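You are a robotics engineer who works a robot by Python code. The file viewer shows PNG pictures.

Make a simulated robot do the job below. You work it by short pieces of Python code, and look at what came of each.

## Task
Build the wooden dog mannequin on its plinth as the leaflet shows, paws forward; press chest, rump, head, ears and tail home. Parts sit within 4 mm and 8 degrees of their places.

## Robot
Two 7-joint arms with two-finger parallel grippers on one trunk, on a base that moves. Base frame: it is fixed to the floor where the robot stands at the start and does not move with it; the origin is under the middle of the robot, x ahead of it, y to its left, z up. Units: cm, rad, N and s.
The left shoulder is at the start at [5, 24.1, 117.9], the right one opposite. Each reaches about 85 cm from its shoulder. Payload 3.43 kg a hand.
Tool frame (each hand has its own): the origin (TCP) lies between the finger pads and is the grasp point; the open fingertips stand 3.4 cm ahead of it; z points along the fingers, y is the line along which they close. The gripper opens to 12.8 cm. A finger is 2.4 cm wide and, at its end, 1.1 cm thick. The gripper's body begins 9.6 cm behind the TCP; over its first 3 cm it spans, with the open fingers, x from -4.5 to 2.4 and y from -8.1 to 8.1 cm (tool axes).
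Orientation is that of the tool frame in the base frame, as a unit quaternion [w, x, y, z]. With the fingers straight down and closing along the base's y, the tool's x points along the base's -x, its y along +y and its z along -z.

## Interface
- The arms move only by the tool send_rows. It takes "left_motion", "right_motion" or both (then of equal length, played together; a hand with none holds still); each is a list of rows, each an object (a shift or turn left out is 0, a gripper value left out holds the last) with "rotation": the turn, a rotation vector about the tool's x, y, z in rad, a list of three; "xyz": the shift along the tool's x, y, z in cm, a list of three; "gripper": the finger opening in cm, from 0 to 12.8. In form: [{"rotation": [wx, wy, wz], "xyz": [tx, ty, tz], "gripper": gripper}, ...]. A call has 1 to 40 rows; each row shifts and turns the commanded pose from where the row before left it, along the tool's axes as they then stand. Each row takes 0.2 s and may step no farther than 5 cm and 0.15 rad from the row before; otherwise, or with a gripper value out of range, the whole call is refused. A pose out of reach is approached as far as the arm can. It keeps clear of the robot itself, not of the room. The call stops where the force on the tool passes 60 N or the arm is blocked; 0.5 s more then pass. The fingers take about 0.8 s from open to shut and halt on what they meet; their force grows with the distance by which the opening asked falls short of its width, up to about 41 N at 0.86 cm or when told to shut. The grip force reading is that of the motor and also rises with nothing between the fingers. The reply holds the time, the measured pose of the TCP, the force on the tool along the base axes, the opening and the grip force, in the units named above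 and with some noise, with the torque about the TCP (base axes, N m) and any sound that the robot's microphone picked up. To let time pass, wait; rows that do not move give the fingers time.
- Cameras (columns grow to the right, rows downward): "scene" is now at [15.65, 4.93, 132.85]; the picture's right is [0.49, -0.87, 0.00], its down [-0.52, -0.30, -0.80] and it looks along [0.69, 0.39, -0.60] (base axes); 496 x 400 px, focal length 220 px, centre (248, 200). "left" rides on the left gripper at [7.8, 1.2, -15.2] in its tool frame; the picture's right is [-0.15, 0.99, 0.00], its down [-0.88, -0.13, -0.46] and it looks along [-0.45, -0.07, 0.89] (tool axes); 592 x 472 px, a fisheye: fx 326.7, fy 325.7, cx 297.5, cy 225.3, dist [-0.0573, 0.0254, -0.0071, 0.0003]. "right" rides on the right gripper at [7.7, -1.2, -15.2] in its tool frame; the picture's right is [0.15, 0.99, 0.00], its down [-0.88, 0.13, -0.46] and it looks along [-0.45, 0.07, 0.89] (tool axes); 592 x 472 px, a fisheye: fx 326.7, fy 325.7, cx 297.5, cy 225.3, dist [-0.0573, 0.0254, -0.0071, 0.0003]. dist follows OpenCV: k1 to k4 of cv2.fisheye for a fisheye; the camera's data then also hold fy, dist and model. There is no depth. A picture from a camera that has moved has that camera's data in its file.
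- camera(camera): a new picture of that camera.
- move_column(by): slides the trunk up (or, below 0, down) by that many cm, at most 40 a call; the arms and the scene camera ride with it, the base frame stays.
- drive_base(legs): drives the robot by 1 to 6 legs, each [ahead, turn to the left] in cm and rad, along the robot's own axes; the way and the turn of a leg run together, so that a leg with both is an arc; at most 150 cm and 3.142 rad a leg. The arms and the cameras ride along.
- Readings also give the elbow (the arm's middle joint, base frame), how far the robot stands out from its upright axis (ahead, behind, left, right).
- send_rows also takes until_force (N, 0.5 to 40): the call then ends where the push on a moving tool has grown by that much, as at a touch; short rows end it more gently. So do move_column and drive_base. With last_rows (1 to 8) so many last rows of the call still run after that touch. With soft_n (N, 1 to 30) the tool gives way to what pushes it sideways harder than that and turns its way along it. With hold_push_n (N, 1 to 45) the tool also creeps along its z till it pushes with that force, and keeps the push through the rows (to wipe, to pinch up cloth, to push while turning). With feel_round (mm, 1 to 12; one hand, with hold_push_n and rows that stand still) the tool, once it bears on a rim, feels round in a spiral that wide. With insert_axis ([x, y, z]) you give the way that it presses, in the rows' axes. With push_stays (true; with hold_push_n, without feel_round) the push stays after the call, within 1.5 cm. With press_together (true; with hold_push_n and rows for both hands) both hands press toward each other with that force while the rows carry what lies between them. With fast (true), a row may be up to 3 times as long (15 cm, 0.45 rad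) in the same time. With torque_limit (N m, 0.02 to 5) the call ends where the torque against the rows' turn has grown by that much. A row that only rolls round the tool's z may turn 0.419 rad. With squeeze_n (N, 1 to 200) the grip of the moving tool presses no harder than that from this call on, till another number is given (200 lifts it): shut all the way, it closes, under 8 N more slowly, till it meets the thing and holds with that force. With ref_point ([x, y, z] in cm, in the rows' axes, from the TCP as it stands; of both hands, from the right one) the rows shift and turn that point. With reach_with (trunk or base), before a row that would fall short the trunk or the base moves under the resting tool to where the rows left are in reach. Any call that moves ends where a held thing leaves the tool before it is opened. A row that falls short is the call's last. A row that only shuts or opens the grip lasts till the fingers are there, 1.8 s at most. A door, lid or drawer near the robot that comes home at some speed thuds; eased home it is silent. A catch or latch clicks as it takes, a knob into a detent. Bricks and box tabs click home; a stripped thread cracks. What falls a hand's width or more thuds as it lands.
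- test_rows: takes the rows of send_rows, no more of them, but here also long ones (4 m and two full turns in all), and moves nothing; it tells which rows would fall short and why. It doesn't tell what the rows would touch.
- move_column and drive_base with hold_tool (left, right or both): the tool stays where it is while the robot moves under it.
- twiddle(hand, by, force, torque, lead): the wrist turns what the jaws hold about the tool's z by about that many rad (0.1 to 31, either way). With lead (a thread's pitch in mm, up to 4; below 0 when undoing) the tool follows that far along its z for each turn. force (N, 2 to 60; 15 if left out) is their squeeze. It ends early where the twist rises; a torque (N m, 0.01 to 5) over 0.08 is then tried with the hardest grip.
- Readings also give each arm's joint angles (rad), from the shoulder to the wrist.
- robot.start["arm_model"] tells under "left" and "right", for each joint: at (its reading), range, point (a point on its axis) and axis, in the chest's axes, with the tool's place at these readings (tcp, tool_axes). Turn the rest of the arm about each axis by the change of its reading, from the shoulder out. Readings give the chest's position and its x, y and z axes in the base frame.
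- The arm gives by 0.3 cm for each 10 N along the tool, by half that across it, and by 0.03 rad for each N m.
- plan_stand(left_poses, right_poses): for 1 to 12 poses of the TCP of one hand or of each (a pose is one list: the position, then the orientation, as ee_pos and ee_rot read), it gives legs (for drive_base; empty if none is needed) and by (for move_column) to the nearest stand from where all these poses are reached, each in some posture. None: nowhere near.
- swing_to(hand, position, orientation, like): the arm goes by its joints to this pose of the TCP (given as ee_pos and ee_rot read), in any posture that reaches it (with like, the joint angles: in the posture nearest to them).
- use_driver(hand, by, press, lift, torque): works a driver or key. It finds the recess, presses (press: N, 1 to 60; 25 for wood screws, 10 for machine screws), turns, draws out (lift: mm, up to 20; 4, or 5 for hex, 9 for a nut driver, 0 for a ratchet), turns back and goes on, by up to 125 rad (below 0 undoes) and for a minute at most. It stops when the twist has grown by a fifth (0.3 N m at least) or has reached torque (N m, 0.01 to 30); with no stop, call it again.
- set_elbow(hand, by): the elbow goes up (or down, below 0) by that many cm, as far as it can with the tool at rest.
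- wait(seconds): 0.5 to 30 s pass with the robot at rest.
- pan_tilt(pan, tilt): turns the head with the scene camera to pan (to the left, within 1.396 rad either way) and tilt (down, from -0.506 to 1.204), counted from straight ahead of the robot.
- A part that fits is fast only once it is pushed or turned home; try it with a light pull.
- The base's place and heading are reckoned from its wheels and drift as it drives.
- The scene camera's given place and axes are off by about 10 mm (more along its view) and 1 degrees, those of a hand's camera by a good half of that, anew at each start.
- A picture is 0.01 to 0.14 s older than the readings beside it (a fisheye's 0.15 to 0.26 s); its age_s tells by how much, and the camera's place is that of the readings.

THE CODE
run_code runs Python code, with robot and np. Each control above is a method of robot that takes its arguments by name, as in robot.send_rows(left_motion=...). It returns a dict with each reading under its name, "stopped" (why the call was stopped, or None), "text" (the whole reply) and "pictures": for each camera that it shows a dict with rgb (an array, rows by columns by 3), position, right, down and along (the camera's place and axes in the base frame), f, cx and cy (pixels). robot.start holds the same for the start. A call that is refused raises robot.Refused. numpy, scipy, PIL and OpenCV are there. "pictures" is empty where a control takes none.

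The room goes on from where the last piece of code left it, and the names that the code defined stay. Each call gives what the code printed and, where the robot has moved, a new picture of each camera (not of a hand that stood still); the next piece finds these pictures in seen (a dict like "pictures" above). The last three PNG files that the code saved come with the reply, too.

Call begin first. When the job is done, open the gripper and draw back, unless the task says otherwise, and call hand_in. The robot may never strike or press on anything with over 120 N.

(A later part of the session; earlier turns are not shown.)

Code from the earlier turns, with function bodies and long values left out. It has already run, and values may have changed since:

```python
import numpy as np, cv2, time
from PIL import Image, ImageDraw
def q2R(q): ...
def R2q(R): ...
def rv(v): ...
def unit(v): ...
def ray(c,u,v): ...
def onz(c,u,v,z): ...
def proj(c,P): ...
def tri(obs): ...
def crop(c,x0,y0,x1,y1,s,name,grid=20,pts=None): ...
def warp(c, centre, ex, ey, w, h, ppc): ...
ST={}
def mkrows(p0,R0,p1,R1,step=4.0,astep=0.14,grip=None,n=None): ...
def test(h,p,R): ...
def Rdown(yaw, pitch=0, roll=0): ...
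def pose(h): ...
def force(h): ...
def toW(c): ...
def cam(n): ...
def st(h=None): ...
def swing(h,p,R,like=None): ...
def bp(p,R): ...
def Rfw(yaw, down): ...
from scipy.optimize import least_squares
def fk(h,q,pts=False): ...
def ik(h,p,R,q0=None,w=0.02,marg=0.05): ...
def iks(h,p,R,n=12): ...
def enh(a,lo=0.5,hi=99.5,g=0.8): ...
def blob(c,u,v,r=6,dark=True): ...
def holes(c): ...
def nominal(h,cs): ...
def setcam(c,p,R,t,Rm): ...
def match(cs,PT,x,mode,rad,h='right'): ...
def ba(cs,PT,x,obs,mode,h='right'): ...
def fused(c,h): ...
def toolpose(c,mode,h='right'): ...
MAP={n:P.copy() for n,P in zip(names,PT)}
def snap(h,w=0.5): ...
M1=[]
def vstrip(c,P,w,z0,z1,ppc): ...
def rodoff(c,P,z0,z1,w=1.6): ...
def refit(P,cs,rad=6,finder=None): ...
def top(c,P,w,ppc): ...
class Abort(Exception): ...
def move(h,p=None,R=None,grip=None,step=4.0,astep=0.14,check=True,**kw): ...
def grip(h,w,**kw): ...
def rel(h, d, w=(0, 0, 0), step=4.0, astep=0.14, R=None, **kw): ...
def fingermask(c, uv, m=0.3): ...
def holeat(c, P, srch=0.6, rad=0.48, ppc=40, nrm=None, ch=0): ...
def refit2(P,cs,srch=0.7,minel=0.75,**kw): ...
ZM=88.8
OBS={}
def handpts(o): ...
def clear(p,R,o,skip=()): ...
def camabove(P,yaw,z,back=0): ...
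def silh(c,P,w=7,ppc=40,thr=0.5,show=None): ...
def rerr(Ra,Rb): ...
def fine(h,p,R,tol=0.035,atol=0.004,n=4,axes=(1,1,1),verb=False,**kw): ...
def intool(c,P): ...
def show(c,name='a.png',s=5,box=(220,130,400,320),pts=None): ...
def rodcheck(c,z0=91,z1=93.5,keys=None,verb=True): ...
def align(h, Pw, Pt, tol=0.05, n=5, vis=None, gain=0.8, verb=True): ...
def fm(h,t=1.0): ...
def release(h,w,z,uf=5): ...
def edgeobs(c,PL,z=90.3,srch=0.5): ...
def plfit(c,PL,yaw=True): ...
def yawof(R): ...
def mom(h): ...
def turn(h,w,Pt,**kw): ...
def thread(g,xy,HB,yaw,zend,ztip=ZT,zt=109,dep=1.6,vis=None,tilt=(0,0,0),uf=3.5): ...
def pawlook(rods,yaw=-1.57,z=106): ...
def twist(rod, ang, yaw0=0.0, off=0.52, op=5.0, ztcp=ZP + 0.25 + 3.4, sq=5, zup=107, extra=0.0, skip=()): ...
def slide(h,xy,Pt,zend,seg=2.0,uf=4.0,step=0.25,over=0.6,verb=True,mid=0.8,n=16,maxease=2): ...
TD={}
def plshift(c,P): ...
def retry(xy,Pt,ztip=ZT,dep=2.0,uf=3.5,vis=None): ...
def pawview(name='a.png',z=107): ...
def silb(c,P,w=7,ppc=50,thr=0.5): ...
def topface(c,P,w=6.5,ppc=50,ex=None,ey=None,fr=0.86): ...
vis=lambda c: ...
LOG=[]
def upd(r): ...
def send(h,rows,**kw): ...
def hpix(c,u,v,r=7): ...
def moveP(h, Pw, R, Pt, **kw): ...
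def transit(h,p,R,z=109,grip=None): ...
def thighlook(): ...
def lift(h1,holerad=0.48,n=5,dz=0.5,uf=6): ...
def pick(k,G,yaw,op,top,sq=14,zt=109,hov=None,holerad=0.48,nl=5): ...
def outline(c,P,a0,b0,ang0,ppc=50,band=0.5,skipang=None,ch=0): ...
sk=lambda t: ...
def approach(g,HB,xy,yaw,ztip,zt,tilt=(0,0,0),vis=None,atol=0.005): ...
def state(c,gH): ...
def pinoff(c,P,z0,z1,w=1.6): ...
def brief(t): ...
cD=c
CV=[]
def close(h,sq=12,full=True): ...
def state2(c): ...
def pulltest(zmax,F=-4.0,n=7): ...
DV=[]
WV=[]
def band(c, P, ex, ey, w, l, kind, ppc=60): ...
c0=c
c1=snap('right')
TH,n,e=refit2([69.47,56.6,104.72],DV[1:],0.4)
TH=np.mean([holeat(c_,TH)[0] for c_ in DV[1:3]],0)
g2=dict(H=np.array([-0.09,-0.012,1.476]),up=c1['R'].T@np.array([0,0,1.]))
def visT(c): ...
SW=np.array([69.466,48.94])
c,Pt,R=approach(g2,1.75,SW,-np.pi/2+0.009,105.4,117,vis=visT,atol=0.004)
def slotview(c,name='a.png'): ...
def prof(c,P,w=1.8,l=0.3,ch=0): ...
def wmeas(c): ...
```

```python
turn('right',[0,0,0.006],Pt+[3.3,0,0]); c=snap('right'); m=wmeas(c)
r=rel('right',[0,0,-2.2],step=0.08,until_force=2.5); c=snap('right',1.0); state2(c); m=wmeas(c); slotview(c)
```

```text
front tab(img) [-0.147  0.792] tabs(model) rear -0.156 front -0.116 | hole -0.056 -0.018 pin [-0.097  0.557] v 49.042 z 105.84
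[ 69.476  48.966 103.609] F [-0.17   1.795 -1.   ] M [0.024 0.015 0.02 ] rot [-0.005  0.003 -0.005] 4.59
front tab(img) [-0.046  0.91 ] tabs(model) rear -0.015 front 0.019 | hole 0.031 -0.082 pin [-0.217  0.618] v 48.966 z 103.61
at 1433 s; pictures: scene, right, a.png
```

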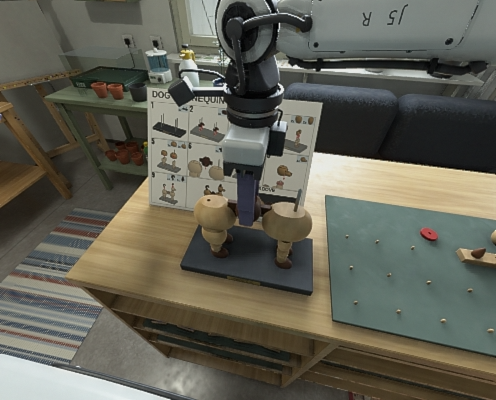

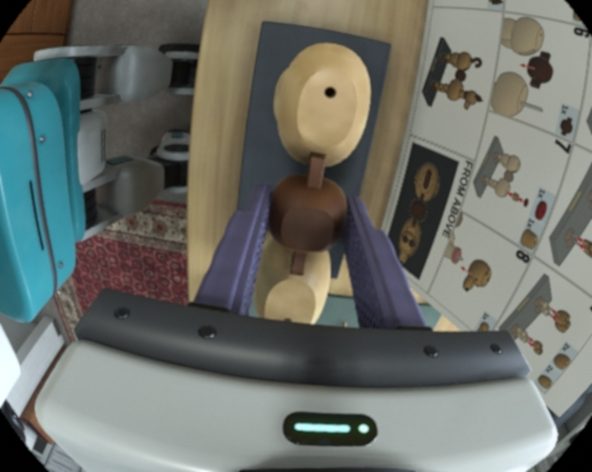

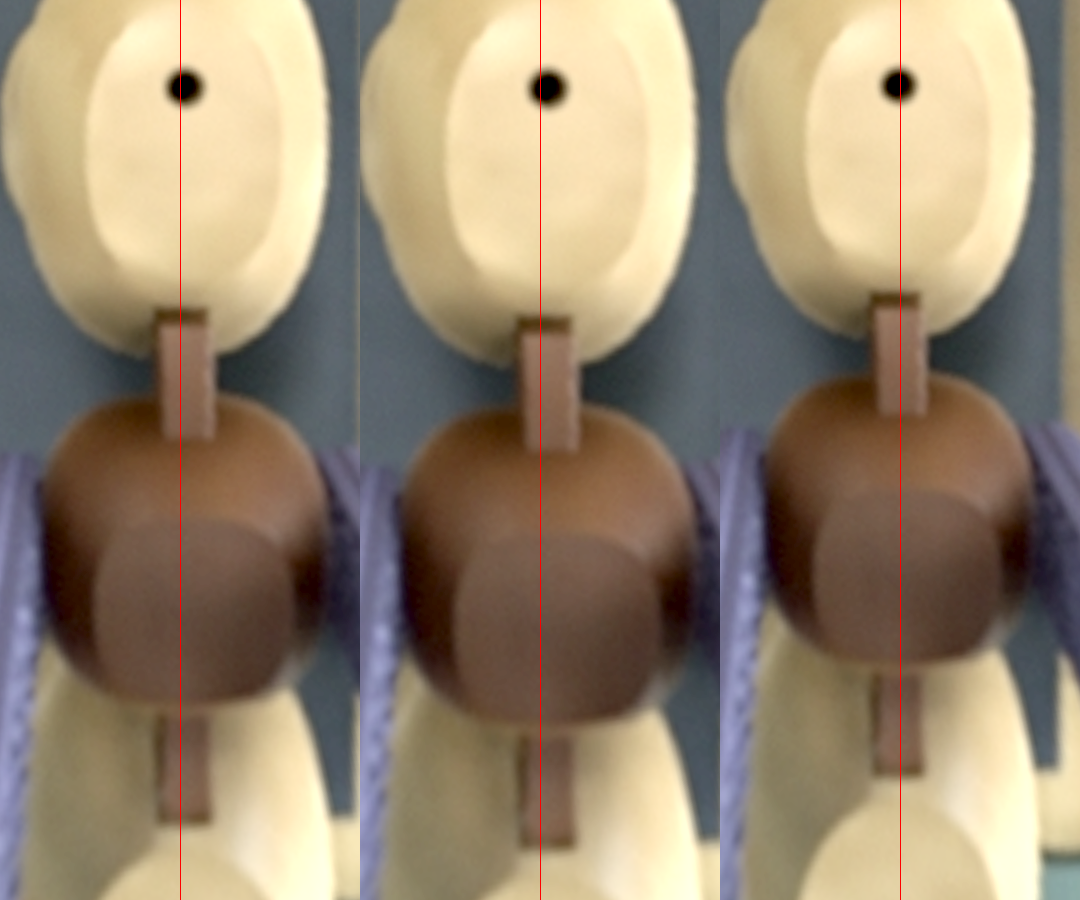

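```python
for i in range(6):
    f=force('right'); e=np.where(np.abs(f[:2])>1.2,np.clip(0.02*f[:2],-0.06,0.06),0); z0=(c['P']+c['R']@Pt)[2]
    r=rel('right',[e[0],e[1],-1.0],step=0.1,until_force=5); c=snap('right',1.0); state2(c)
    if r['stopped'] and z0-(c['P']+c['R']@Pt)[2]<0.1: break
slotview(c)
```

```text
[ 69.497  48.933 102.603] F [-0.097 -0.8   -0.8  ] M [-0.027  0.017  0.01 ] rot [-0.004  0.004 -0.004] 4.59
[ 69.514  48.94  101.664] F [ 0.485 -0.121 -0.9  ] M [0.002 0.01  0.02 ] rot [-0.005  0.002 -0.005] 4.59
   STOP stopped in row 5 (right hand): the force on the tool changed by as much as 
[ 69.523  48.978 101.52 ] F [-0.703 -0.34   0.4  ] M [0.   0.   0.02] rot [-0.005  0.003 -0.006] 4.59
   STOP stopped in row 5 (right hand): the force on the tool changed by as much as 
[ 69.541  48.959 101.518] F [-0.17  -1.091  0.1  ] M [-0.022 -0.005  0.01 ] rot [-0.006  0.004 -0.006] 4.59
at 1445 s; pictures: scene, right, a.png
```

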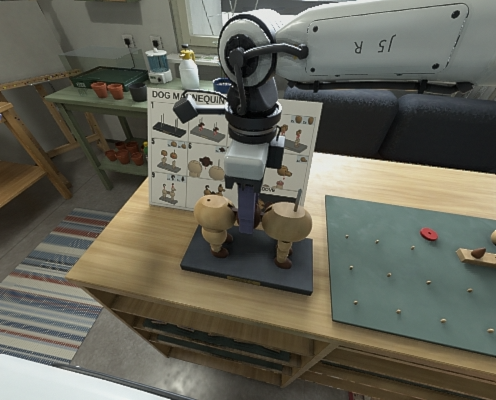

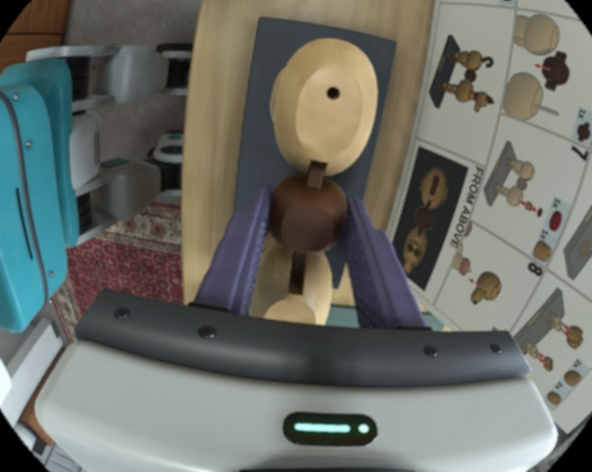

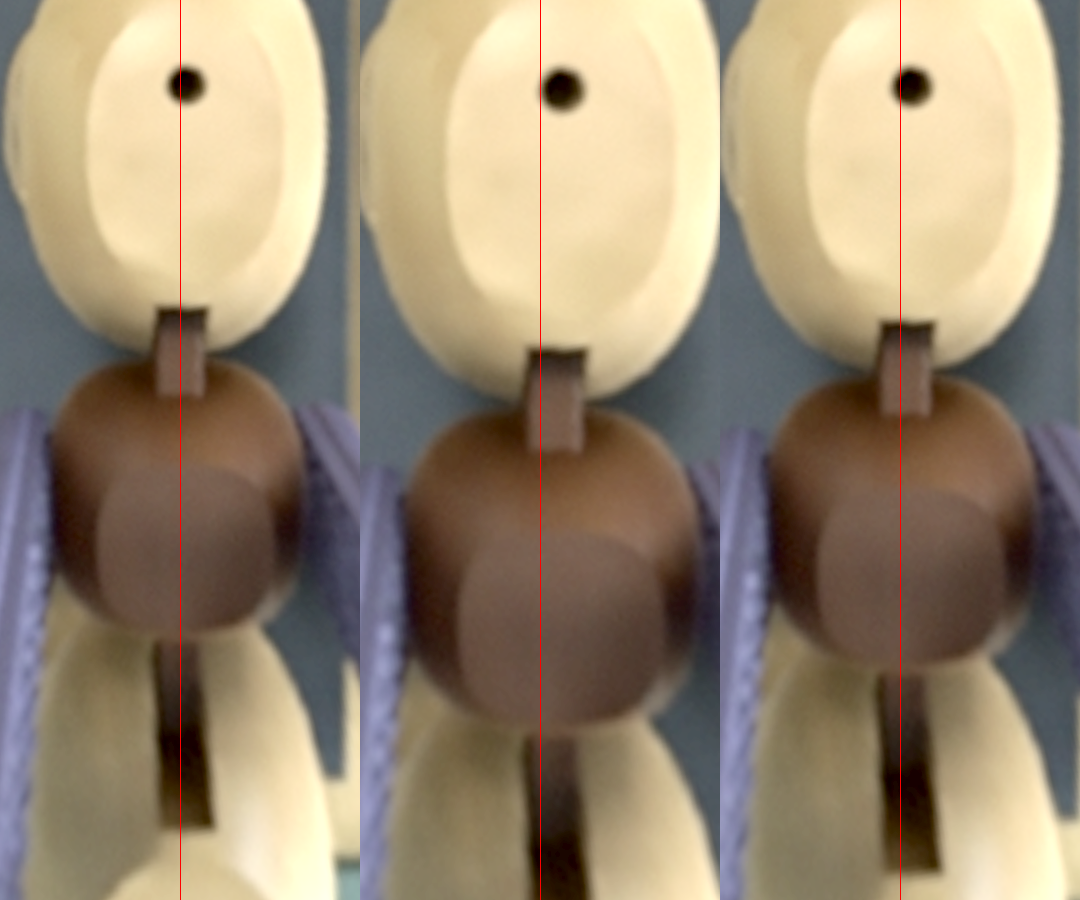

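```python
release('right',6.0,117)
OBS['waiston']=[(69.47,48.95,2.4,104.7)]
NV=[]
for p,R_ in[([69.5,38,117],Rdown(-1.57)),([69.5,41,116],Rdown(0)),([67,41,116],Rdown(-0.8)),([69,41,116],Rdown(-2.4)),([69,41,116],Rdown(-3.14)),([69,41,116],Rdown(-3.9))]:
    transit('right',p,R_,117); move('right',p,R_); NV.append(snap('right'))
NP=np.array([69.42,40.87,110.35])
for it in range(2):
    A=[];b=[]
    for c_ in NV:
        o=pinoff(c_,NP,106.0,107.2,1.4)
        if o[3]>0.2: A.append(o[1][:2]);b.append(o[0])
    s_=least_squares(lambda d:np.array(A)@d-b,[0,0],loss='soft_l1',f_scale=0.03); NP[:2]+=s_.x; print(NP,s_.fun)
T=[]
for c_ in NV:
    a=enh(vstrip(c_,NP,3,104.5,111.5,66)[0]); a[:,99]=(255,0,0)
    for z in range(105,112): a[int((111.5-z)*66),:10 if z%5 else 25]=(0,0,255)
    T.append(a)
Image.fromarray(np.hstack(T)).save('a.png')
```

```text
opened 6.02 [-0.218  0.364  1.   ]
[ 69.358  40.974 110.35 ] [-0.002  0.078  0.007  0.026  0.003  0.035]
[ 69.34   40.993 110.35 ] [0.004 0.065 0.002 0.021 0.    0.04 ]
at 1470 s; pictures: scene, right, a.png
```

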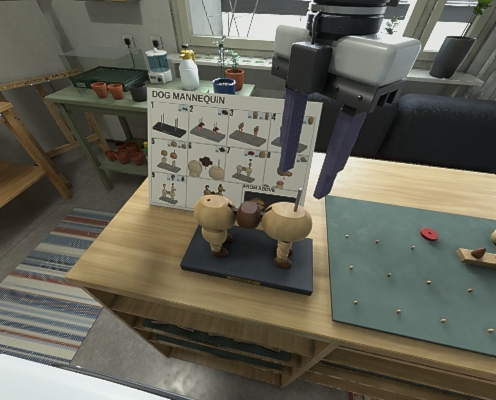

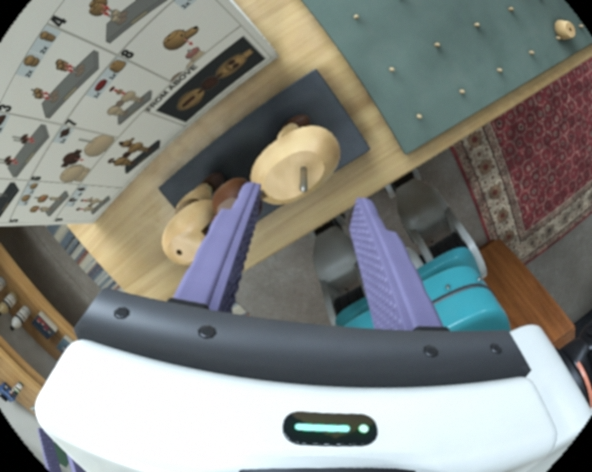

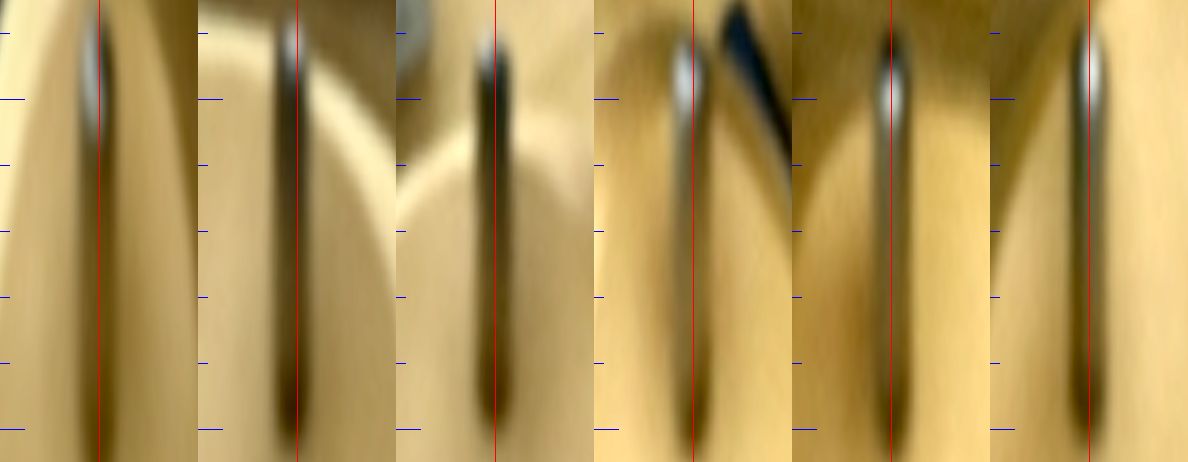

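```python
NP=np.array([69.37,40.95,110.4])
move('right',[68,28,117],Rdown(-2.6))
k='neck'
g=pick(k,np.r_[MAP[k][:2],ZM+0.22+3.4],-1.1,4.8,MAP[k],zt=106,nl=4); print(g['H'],g['up'])
assert 2.9<ST['right_opening']<3.5
move('right',[66,8,96],Rdown(-1.3),step=1.5); move('right',[68,27,96],Rdown(-np.pi/2),step=1.5)
def visP(c):
    o=pinoff(c,NP,105.9,106.6,1.4)
    return o[1][:2]*o[0]*0.8 if o[3]>0.2 and 0.4<o[2]<0.7 else None
c,Pt,R=approach(g,2.65,NP,-np.pi/2,110.4,116,vis=visP,atol=0.007)
show(c,'b.png',box=(240,110,380,270),s=4,pts=[np.r_[NP[:2],z] for z in(105.55,107,109,110.4)])
r=rel('right',[0,0,108.6-(c['P']+c['R']@Pt)[2]],step=0.1,until_force=3.5); c=snap('right',1.0); state2(c)
if (c['P']+c['R']@Pt)[2]<109.7:
    c,ok=slide('right',(c['P']+c['R']@Pt),Pt,105.55,uf=5,mid=1.3,maxease=0); print(ok); show(c,'c.png',box=(240,130,380,290),s=4)
```

```text
clear [(2.27, 'peg7'), (2.5, 'peg5'), (3.37, 'peg8')]
hover err [-0.006 -0.02  -0.059] [ 0.    -0.002 -0.006] [-0.074 -0.048]
grasp err [ 0.005 -0.024 -0.013] [ 0.    -0.002 -0.007]
closed 3.27 37.6 F [1.285 1.019 0.3  ]
hole [-0.028 -0.013  0.984] [-0.034  0.047  0.985] [-0.021  0.033  0.985] F [0.315 0.437 0.6  ] 3.27
[-0.021  0.033  0.985] [ 0.    -0.002 -1.   ]
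  align [-0.017  0.092 -0.661] [-0.038 -0.006]
  align [ 0.096 -0.017 -0.144] None
  align [ 0.097 -0.019 -0.145] None
  align [ 0.002 -0.065 -0.158] None
  align [ 0.004  0.006 -0.033] None
rot [-0.    -0.007 -0.003]
[ 69.347  40.952 108.542] F [-0.194  0.873 -0.3  ] M [ 0.041 -0.041 -0.03 ] rot [ 0.001 -0.007 -0.002] 3.27
  slide [ 69.351  40.958 108.542] F [ 0.121 -0.34  -0.4  ] M [0.01  0.012 0.   ]
  slide [ 69.42   40.969 106.512] F [ 0.606 -0.461 -0.5  ] M [ 0.025 -0.01  -0.01 ]
   STOP stopped in row 14 (right hand): the force on the tool changed by as much as
  down [ 69.416  40.941 105.589] [-0.024 -0.922  1.   ] [ 0.002 -0.032  0.01 ]
True
at 1525 s; pictures: scene, right, a.png, b.png, c.png
```

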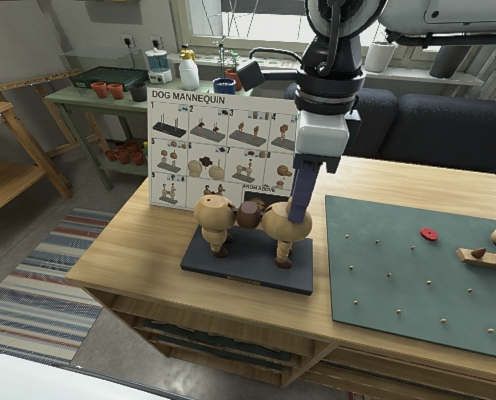

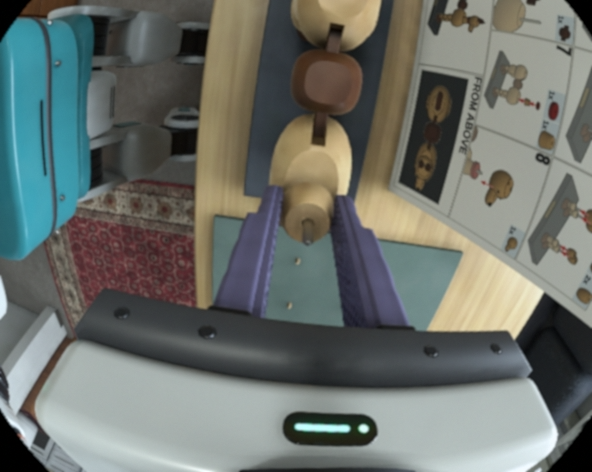

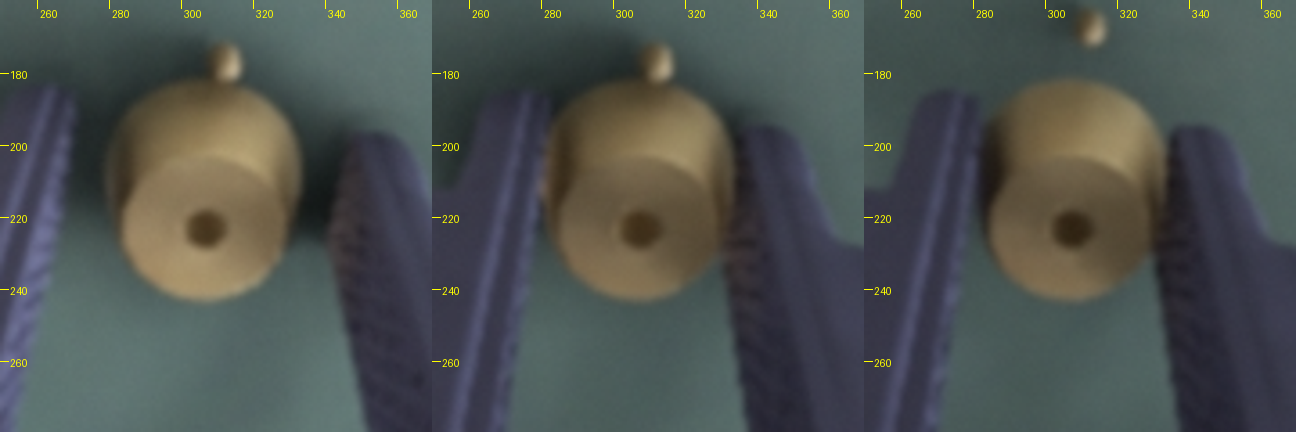

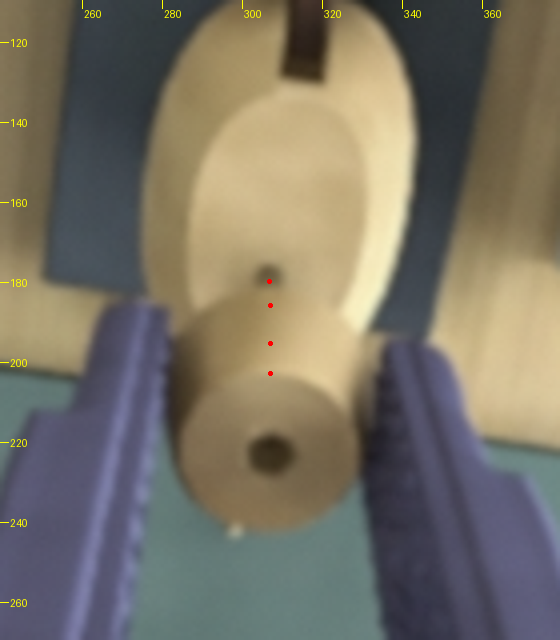

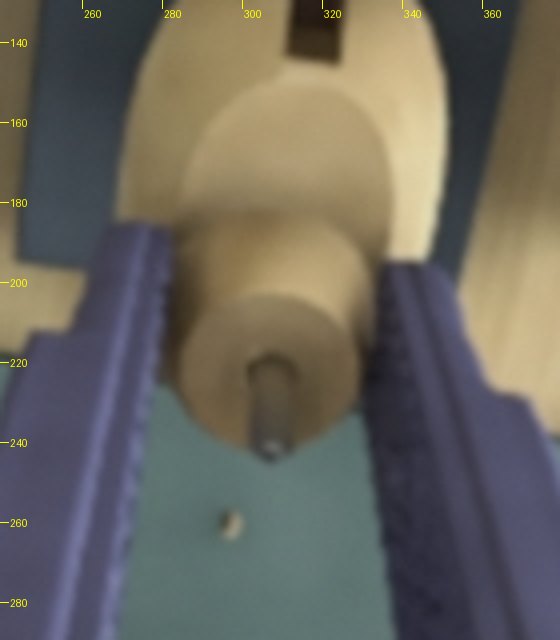

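```python
release('right',4.8,116)
OBS['neckon']=[(69.4,40.95,1.7,108.25)]
k='collar'; P,n,e=refit2(MAP[k],M1+CV+WV+[cD,c0,c1],0.3,minel=0.55); print(P,n,e); MAP[k]=P
move('right',[70,26,116],Rdown(-np.pi/2))
g=pick(k,np.r_[MAP[k][:2],ZM+0.12+3.4],-np.pi/2,5.0,MAP[k],zt=106,nl=3); print(g['H'],g['up'],MAP[k][2]-ZM)
```

```text
opened 4.76 [-0.097 -0.8    0.5  ]
[83.908  5.844 89.738] 25 0.4360045871318328
clear [(3.44, 'rack'), (3.95, 'peg2'), (5.18, 'ear1')]
hover err [-0.079  0.013  0.009] [ 0.002 -0.001 -0.   ] [0.108 0.003]
grasp err [-0.042  0.036  0.037] [ 0.001 -0.     0.001]
closed 3.4 38.2 F [0.146 0.17  2.6  ]
hole [ 0.055 -0.03   2.545] [0.07  0.008 2.543] [-0.004  0.026  2.543] F [0.121 0.073 0.3  ] 3.4
[-0.004  0.026  2.543] [ 0.  0. -1.] 0.9377731044416748
at 1548 s; pictures: scene, right, a.png
```

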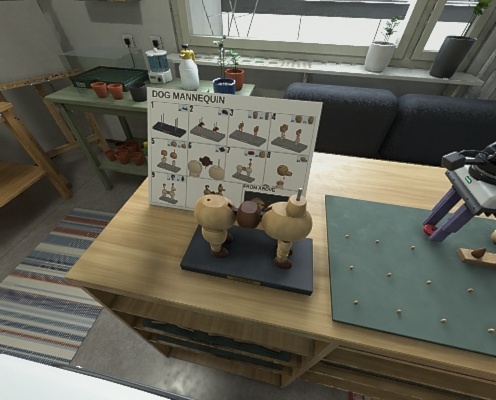

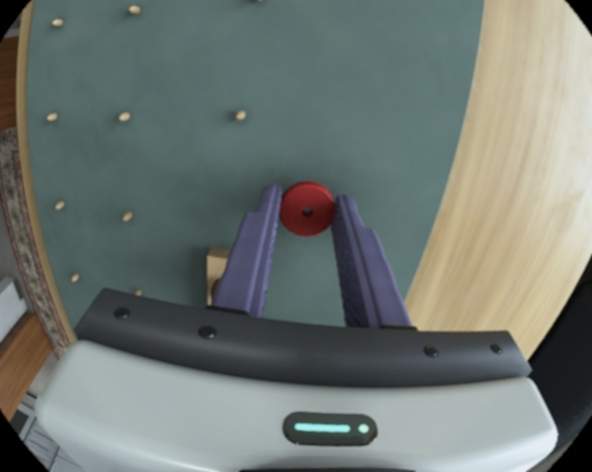

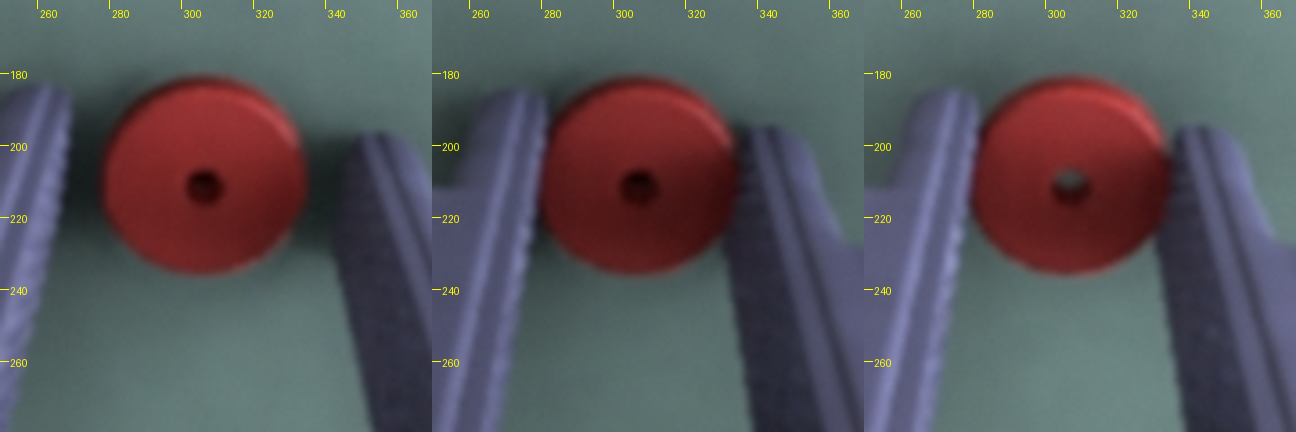

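```python
g['H']=np.array([0.065,0.015,2.543]); NP=np.array([69.39,40.95,110.4])
rel('right',[0,0,1.5],step=0.8); move('right',[72,27,95.5],Rdown(-np.pi/2),step=1.5)
c,Pt,R=approach(g,0.94,NP,-np.pi/2,110.4,116,atol=0.007)
show(c,'b.png',box=(240,110,380,270),s=4,pts=[np.r_[NP[:2],z] for z in(108.24,109,110.4)])
r=rel('right',[0,0,109.0-(c['P']+c['R']@Pt)[2]],step=0.1,until_force=3.5); c=snap('right',1.0); state2(c)
if (c['P']+c['R']@Pt)[2]<109.7:
    c,ok=slide('right',(c['P']+c['R']@Pt),Pt,108.24,uf=4,mid=0.5,maxease=0); print(ok); show(c,'c.png',box=(240,130,380,290),s=4)
```

```text
align [-0.026  0.151 -0.565] None
  align [ 0.101  0.134 -0.163] None
  align [-0.054 -0.016 -0.024] None
  align [-0.037  0.016 -0.041] None
rot [-0.    -0.    -0.001]
[ 69.352  41.06  109.017] F [ 0.776  0.218 -0.5  ] M [0.044 0.01  0.02 ] rot [0. 0. 0.] 3.4
  slide [ 69.349  41.059 109.024] F [ 0.315 -0.388 -0.4  ] M [ 0.019 -0.003  0.01 ]
   STOP stopped in row 11 (right hand): the force on the tool changed by as much as
  down [ 69.357  41.024 108.117] [0.655 2.207 0.   ] [ 0.063 -0.036  0.01 ]
True
at 1573 s; pictures: scene, right, b.png, c.png
```

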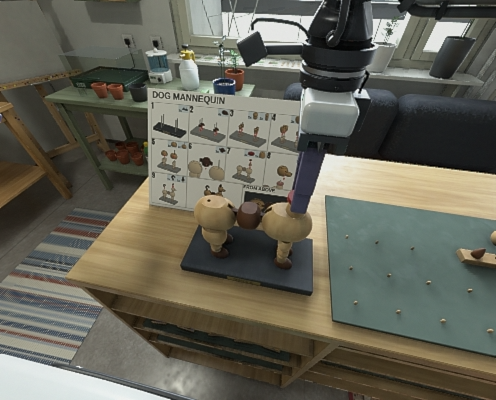

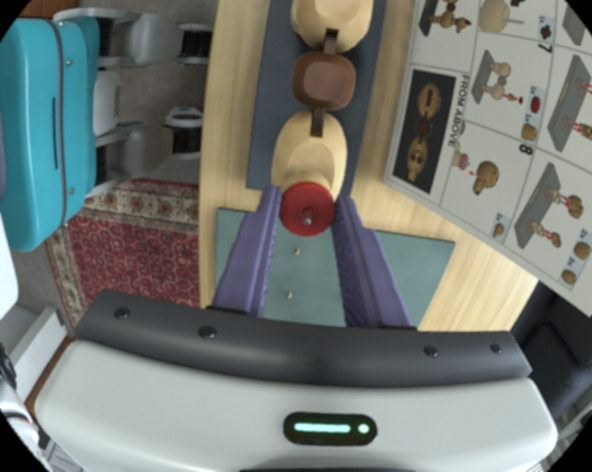

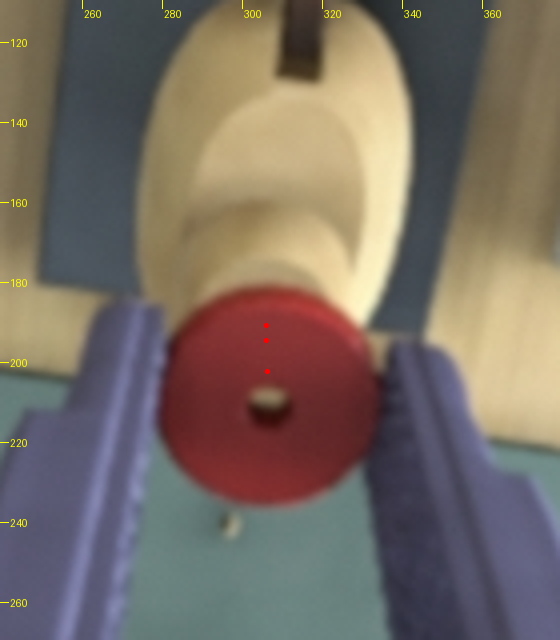

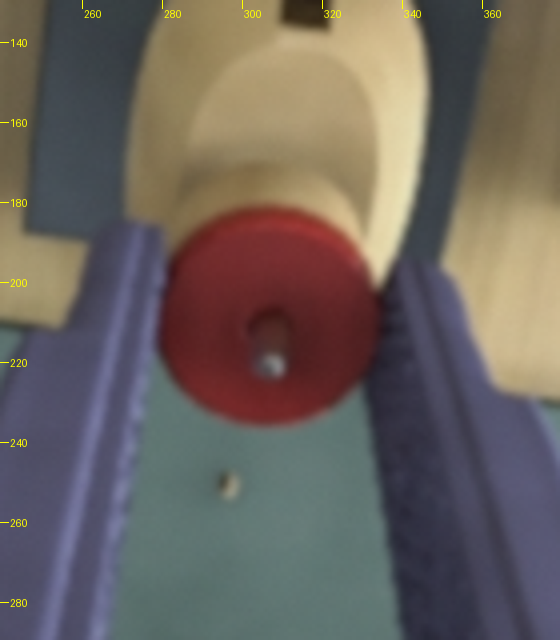

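```python
release('right',4.8,116)
move('right',[70,24,116],Rdown(-np.pi/2))
HV={}
for nm,P,yaw,z in[('ear1',[78.7,-1.5],-1.57,104),('ear2',[78.7,-6.5],-1.57,104),('tail',[78.7,-12.8],-2.2,104),('head',[84.7,-11],-2.7,104)]:
    p,R_=camabove(P,yaw,z); print(clear(p,R_,4.8)); transit('right',p,R_,106); move('right',p,R_); HV[nm]=snap('right')
for nm,p,R_ in[('s1',[75,-7,103],Rdown(-0.4,0.55)),('s2',[74,-12,103],Rdown(-0.6,0.6))]:
    print(clear(p,R_,4.8)); transit('right',p,Rdown(yawof(R_)),107); move('right',np.r_[p[:2],106],R_); move('right',p,R_); HV[nm]=snap('right')
im=enh(warp(HV['tail'],[81.5,-11.5,93],[0,-1,0],[-1,0,0],12,13,60),0.5,97,0.7); im2=enh(warp(HV['head'],[81.5,-11.5,93],[0,-1,0],[-1,0,0],12,13,60),0.5,97,0.7)
Image.fromarray(np.hstack([im,im2])).save('a.png')
T=[]
for nm in('s1','s2'):
    a=enh(warp(HV[nm],[78.7,-8,93.5],[0,-1,0],[0,0,-1],19,10,60),0.5,90,0.6)
    for z in range(89,99): a[int((98.5-z)*60),:12 if z%5 else 30]=(255,0,0)
    T.append(a)
Image.fromarray(np.vstack(T)).save('b.png')
```

```text
SOUND heard: pop
opened 4.83 [-0.146 -0.582 -0.3  ]
[(3.6, 'tail'), (6.6, 'ear1'), (6.6, 'ear2')]
[(3.6, 'tail'), (6.6, 'ear2'), (7.3, 'head')]
[(5.22, 'tail'), (9.1, 'head'), (10.1, 'rack')]
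[(3.6, 'tail'), (6.6, 'ear2'), (7.3, 'head')]
[(2.9, 'tail'), (5.47, 'ear1'), (5.47, 'ear2')]
[(2.52, 'tail'), (5.52, 'ear2'), (6.22, 'head')]
at 1603 s; pictures: scene, right, a.png, b.png
```

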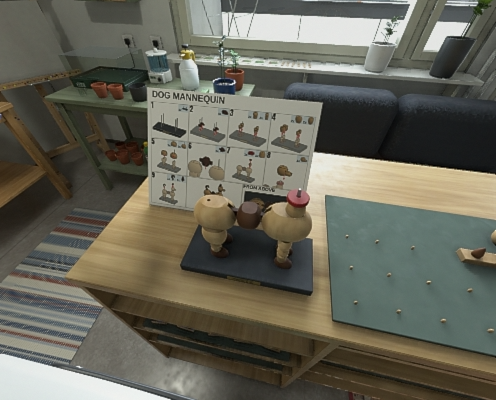

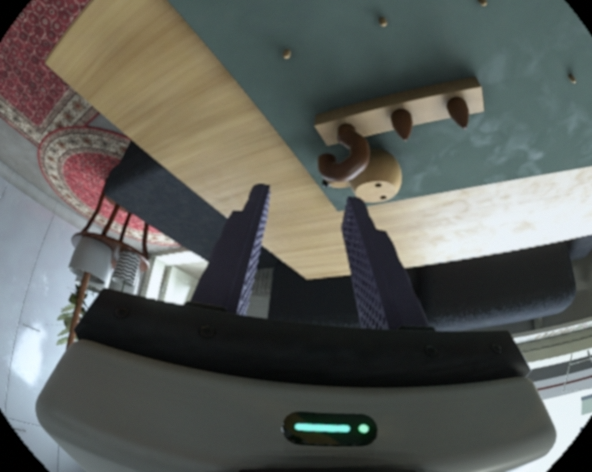

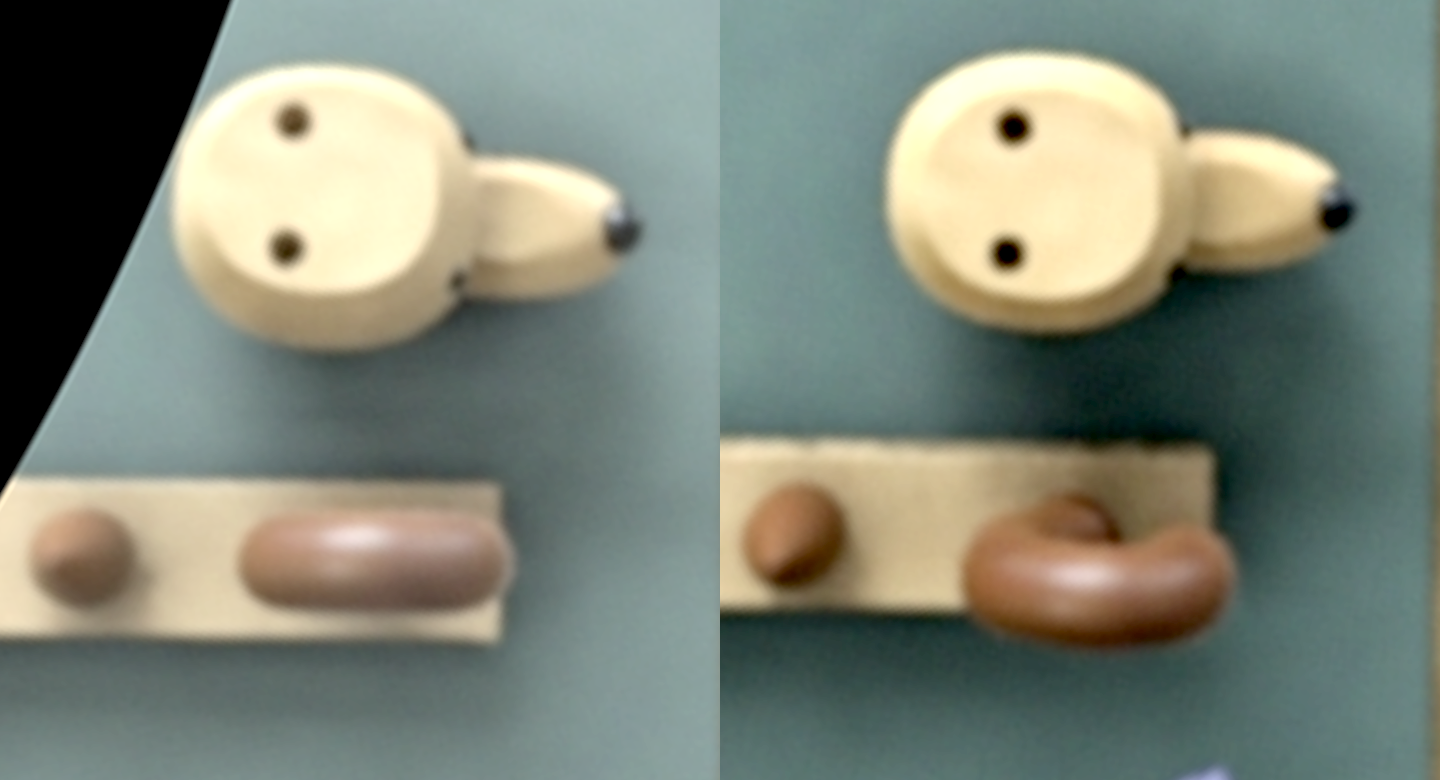

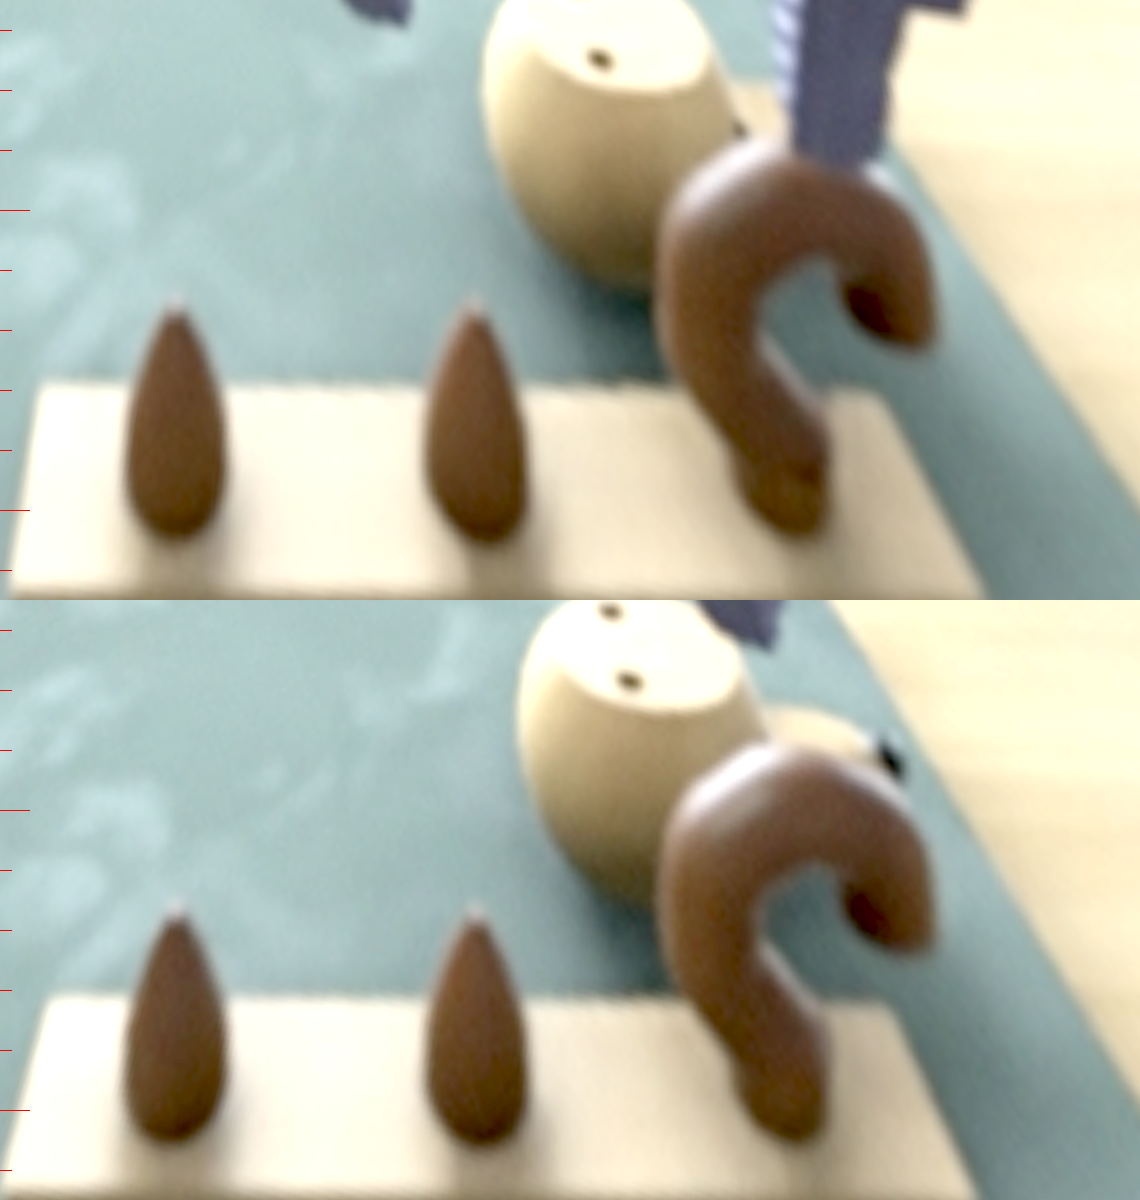

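```python
idx=[i for i,t in enumerate(LOG) if 'heard' in t]
for i in idx: print(i,brief(LOG[i]))
i=idx[-1]
print('---')
for t in LOG[i-5:i+4]: print(brief(t))
upd(robot.pan_tilt(pan=0.2,tilt=0.8)); s=cam('scene'); uv=proj(s,[69.4,47,101])[0].astype(int); crop(s,uv[0]-75,uv[1]-55,uv[0]+75,uv[1]+65,7,'a.png')
```

```text
279 time_s: 1236.7 | right_ee_pos: [53.87, 70.77, 103.69] | right_force: [1.4, -2.8, 8.6] | right_opening: 5.68 | right_gripper_force: 39.9 | trunk travel left (down, up): [-35.1, 5.0] | heard: snap
326 time_s: 1279.4 | right_ee_pos: [79.4, 37.45, 105.76] | right_force: [-0.2, 0.4, -0.1] | right_opening: 3.86 | right_gripper_force: 0.1 | trunk travel left (down, up): [-35.0, 5.1] | heard: thud | stopped in row 11 (right hand): the held thing left the tool; the commanded pose is now the measured one
380 time_s: 1343.8 | right_ee_pos: [57.13, 57.45, 103.71] | right_force: [-3.5, 0.4, 1.9] | right_opening: 5.63 | right_gripper_force: 39.7 | trunk travel left (down, up): [-35.1, 5.1] | heard: snap | stopped in row 5 (right hand): it sank and bears again, or is held from two sides; the commanded pose is now the measured one
592 time_s: 1574.0 | right_ee_pos: [57.39, 56.45, 111.71] | right_force: [0.4, 0.1, -1.8] | right_opening: 4.83 | right_gripper_force: 0.0 | trunk travel left (down, up): [-35.1, 5.0] | heard: pop
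---
time_s: 1567.9 | right_ee_pos: [57.39, 56.53, 112.55] | right_force: [0.6, 0.5, 0.3] | right_opening: 3.4 | right_gripper_force: 38.4 | trunk travel left (down, up): [-35.0, 5.1]
time_s: 1568.9 | right_ee_pos: [57.39, 56.54, 112.55] | right_force: [0.7, 0.4, -0.5] | right_opening: 3.4 | right_gripper_force: 38.7 | trunk travel left (down, up): [-35.0, 5.1]
time_s: 1569.9 | right_ee_pos: [57.39, 56.54, 112.56] | right_force: [0.4, -0.3, -0.4] | right_opening: 3.4 | right_gripper_force: 38.7 | trunk travel left (down, up): [-35.0, 5.1]
time_s: 1572.7 | right_ee_pos: [57.38, 56.58, 111.63] | right_force: [-0.9, 0.7, 0.3] | right_opening: 3.4 | right_gripper_force: 38.8 | trunk travel left (down, up): [-35.1, 5.0] | stopped in row 11 (right hand): the force on the tool changed by as much as was asked; the commanded pose now lies on the row's line, as far along as the tool got
time_s: 1573.2 | right_ee_pos: [57.4, 56.56, 111.64] | right_force: [0.1, 2.3, 0.0] | right_opening: 3.4 | right_gripper_force: 38.7 | trunk travel left (down, up): [-35.1, 5.0]
time_s: 1574.0 | right_ee_pos: [57.39, 56.45, 111.71] | right_force: [0.4, 0.1, -1.8] | right_opening: 4.83 | right_gripper_force: 0.0 | trunk travel left (down, up): [-35.1, 5.0] | heard: pop
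time_s: 1574.7 | right_ee_pos: [57.39, 56.46, 111.71] | right_force: [0.0, -0.6, -0.3] | right_opening: 4.83 | right_gripper_force: 0.0 | trunk travel left (down, up): [-35.1, 5.0]
time_s: 1576.2 | right_ee_pos: [57.43, 56.48, 114.63] | right_force: [-0.2, 0.7, -0.8] | right_opening: 4.83 | right_gripper_force: 0.1 | trunk travel left (down, up): [-35.1, 5.0]
time_s: 1576.9 | right_ee_pos: [57.34, 56.66, 115.96] | right_force: [0.3, 0.4, 0.0] | right_opening: 4.83 | right_gripper_force: 0.1 | trunk travel left (down, up): [-35.1, 5.0]
at 1604 s; pictures: scene, a.png
```

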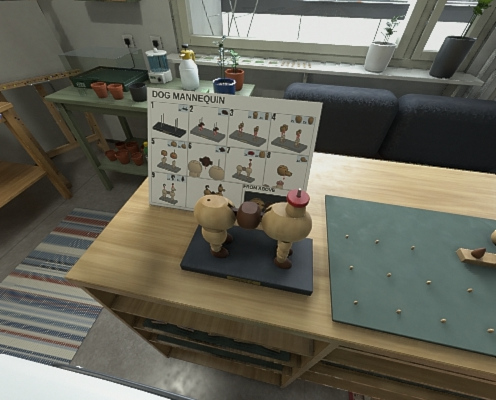

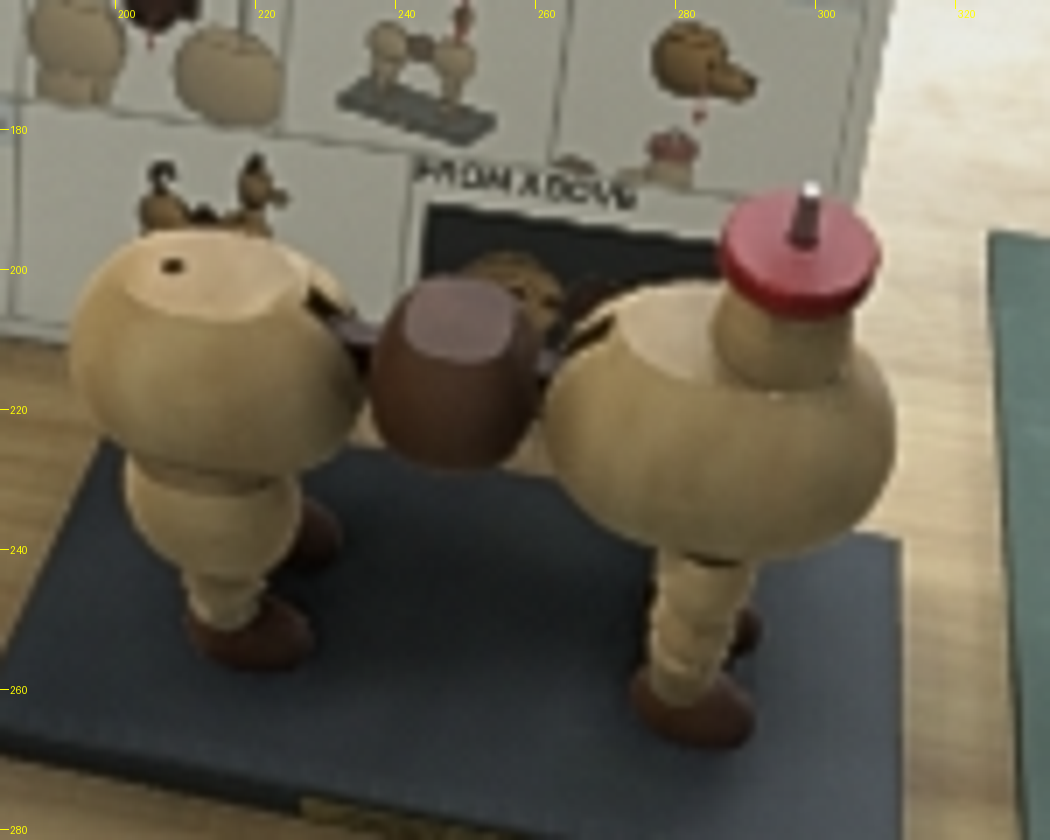

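```python
move('right',[74,-8,108],Rdown(-0.8,0.1)); 
R=Rdown(-np.pi/2); Pt=np.array([0,0,3.4])
transit('right',[70,26],R,116,grip=1.2); move('right',[69.39,41.0,116],R); c=snap('right'); print(ST['right_opening'])
c=align('right',[69.39,41.05,110.9],Pt,tol=0.06,n=3,gain=0.8); cP=c
r=rel('right',[0,0,-2.1],step=0.1,until_force=2.5); c=snap('right',1.0); state2(c)
show(c,box=(240,110,380,290),s=4)
```

```text
1.22
  align [-0.32  -0.039 -1.846] None
  align [ 0.121  0.031 -0.42 ] None
  align [-0.007  0.042 -0.114] None
   SOUND heard: snap
   STOP stopped in row 21 (right hand): the force on the tool changed by as much as
[ 69.362  40.967 109.154] F [0.291 0.34  3.1  ] M [-0.032 -0.002 -0.02 ] rot [-0.001  0.003 -0.001] 1.24
at 1619 s; pictures: scene, right, a.png
```

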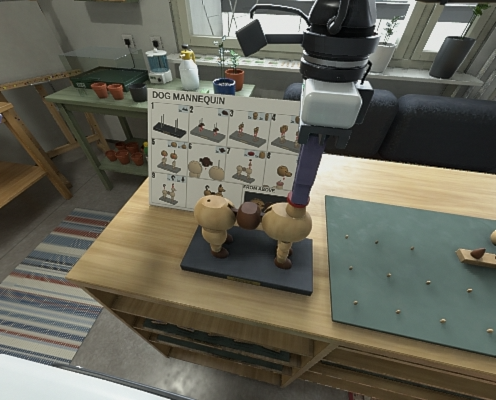

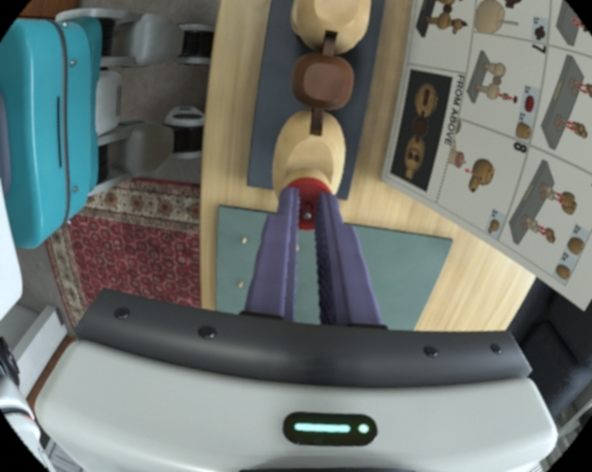

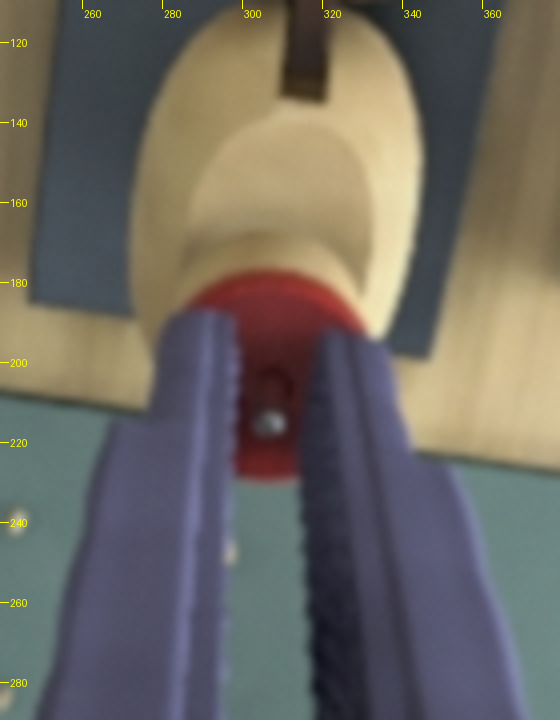

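```python
rel('right',[0,0,-0.2],step=0.05); c=snap('right',0.8); state2(c)
rel('right',[0,0,3],step=0.5); rel('right',[0,0,1],step=1)
for kk in('earh1','earh2'):
    P,n,e=refit2(MAP[kk],[TD['head'],TD['waist']]+list(HV.values()),0.35,minel=0.6); print(kk,P,n,e); MAP[kk]=P
zt_=(MAP['earh1'][2]+MAP['earh2'][2])/2
E=[np.mean([holeat(c_,np.r_[MAP[kk][:2],zt_],0.3)[0] for c_ in(TD['head'],HV['head'])],0) for kk in('earh1','earh2')]; print(E,np.linalg.norm(E[0]-E[1]))
hd=-np.pi/2-0.052; Ch=(E[0]+E[1])[:2]/2+0.52*np.array([np.cos(hd),np.sin(hd)]); print(Ch)
OBS['tail']=[(78.68,v_,0.85,96) for v_ in(-10.3,-11.2,-12.1,-13.1)]; OBS['rack']=[(78.7,v_,1.45,90.4) for v_ in np.arange(-0.3,-13.0,-0.7)]
OBS['ear1']=[(78.7,-1.45,0.88,93.5)];OBS['ear2']=[(78.7,-6.45,0.88,93.5)]
R=Rdown(hd); G=np.r_[Ch,ZM+0.9+3.4]; print(clear(G,R,6.0,['head'])); print(ik('right',G,R))
```

```text
[ 69.404  40.975 109.18 ] F [-0.364 -1.455  4.6  ] M [-0.061  0.005  0.01 ] rot [ 0.001  0.004 -0.   ] 1.25
earh1 [ 85.879 -10.427  93.197] 6 0.2981423969999719
earh2 [ 83.781 -10.309  93.299] 7 0.3058110661229663
[array([ 85.863, -10.426,  93.248]), array([ 83.776, -10.324,  93.248])] 2.0886564728776484
[ 84.793 -10.895]
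[(0.4, 'tail'), (0.51, 'rack'), (2.4, 'ear2')]
(array([ 1.673,  0.753, -1.993,  0.55 , -1.23 ,  1.454, -1.771]), np.float64(0.00013737961637523877))
at 1623 s; pictures: scene, right
```

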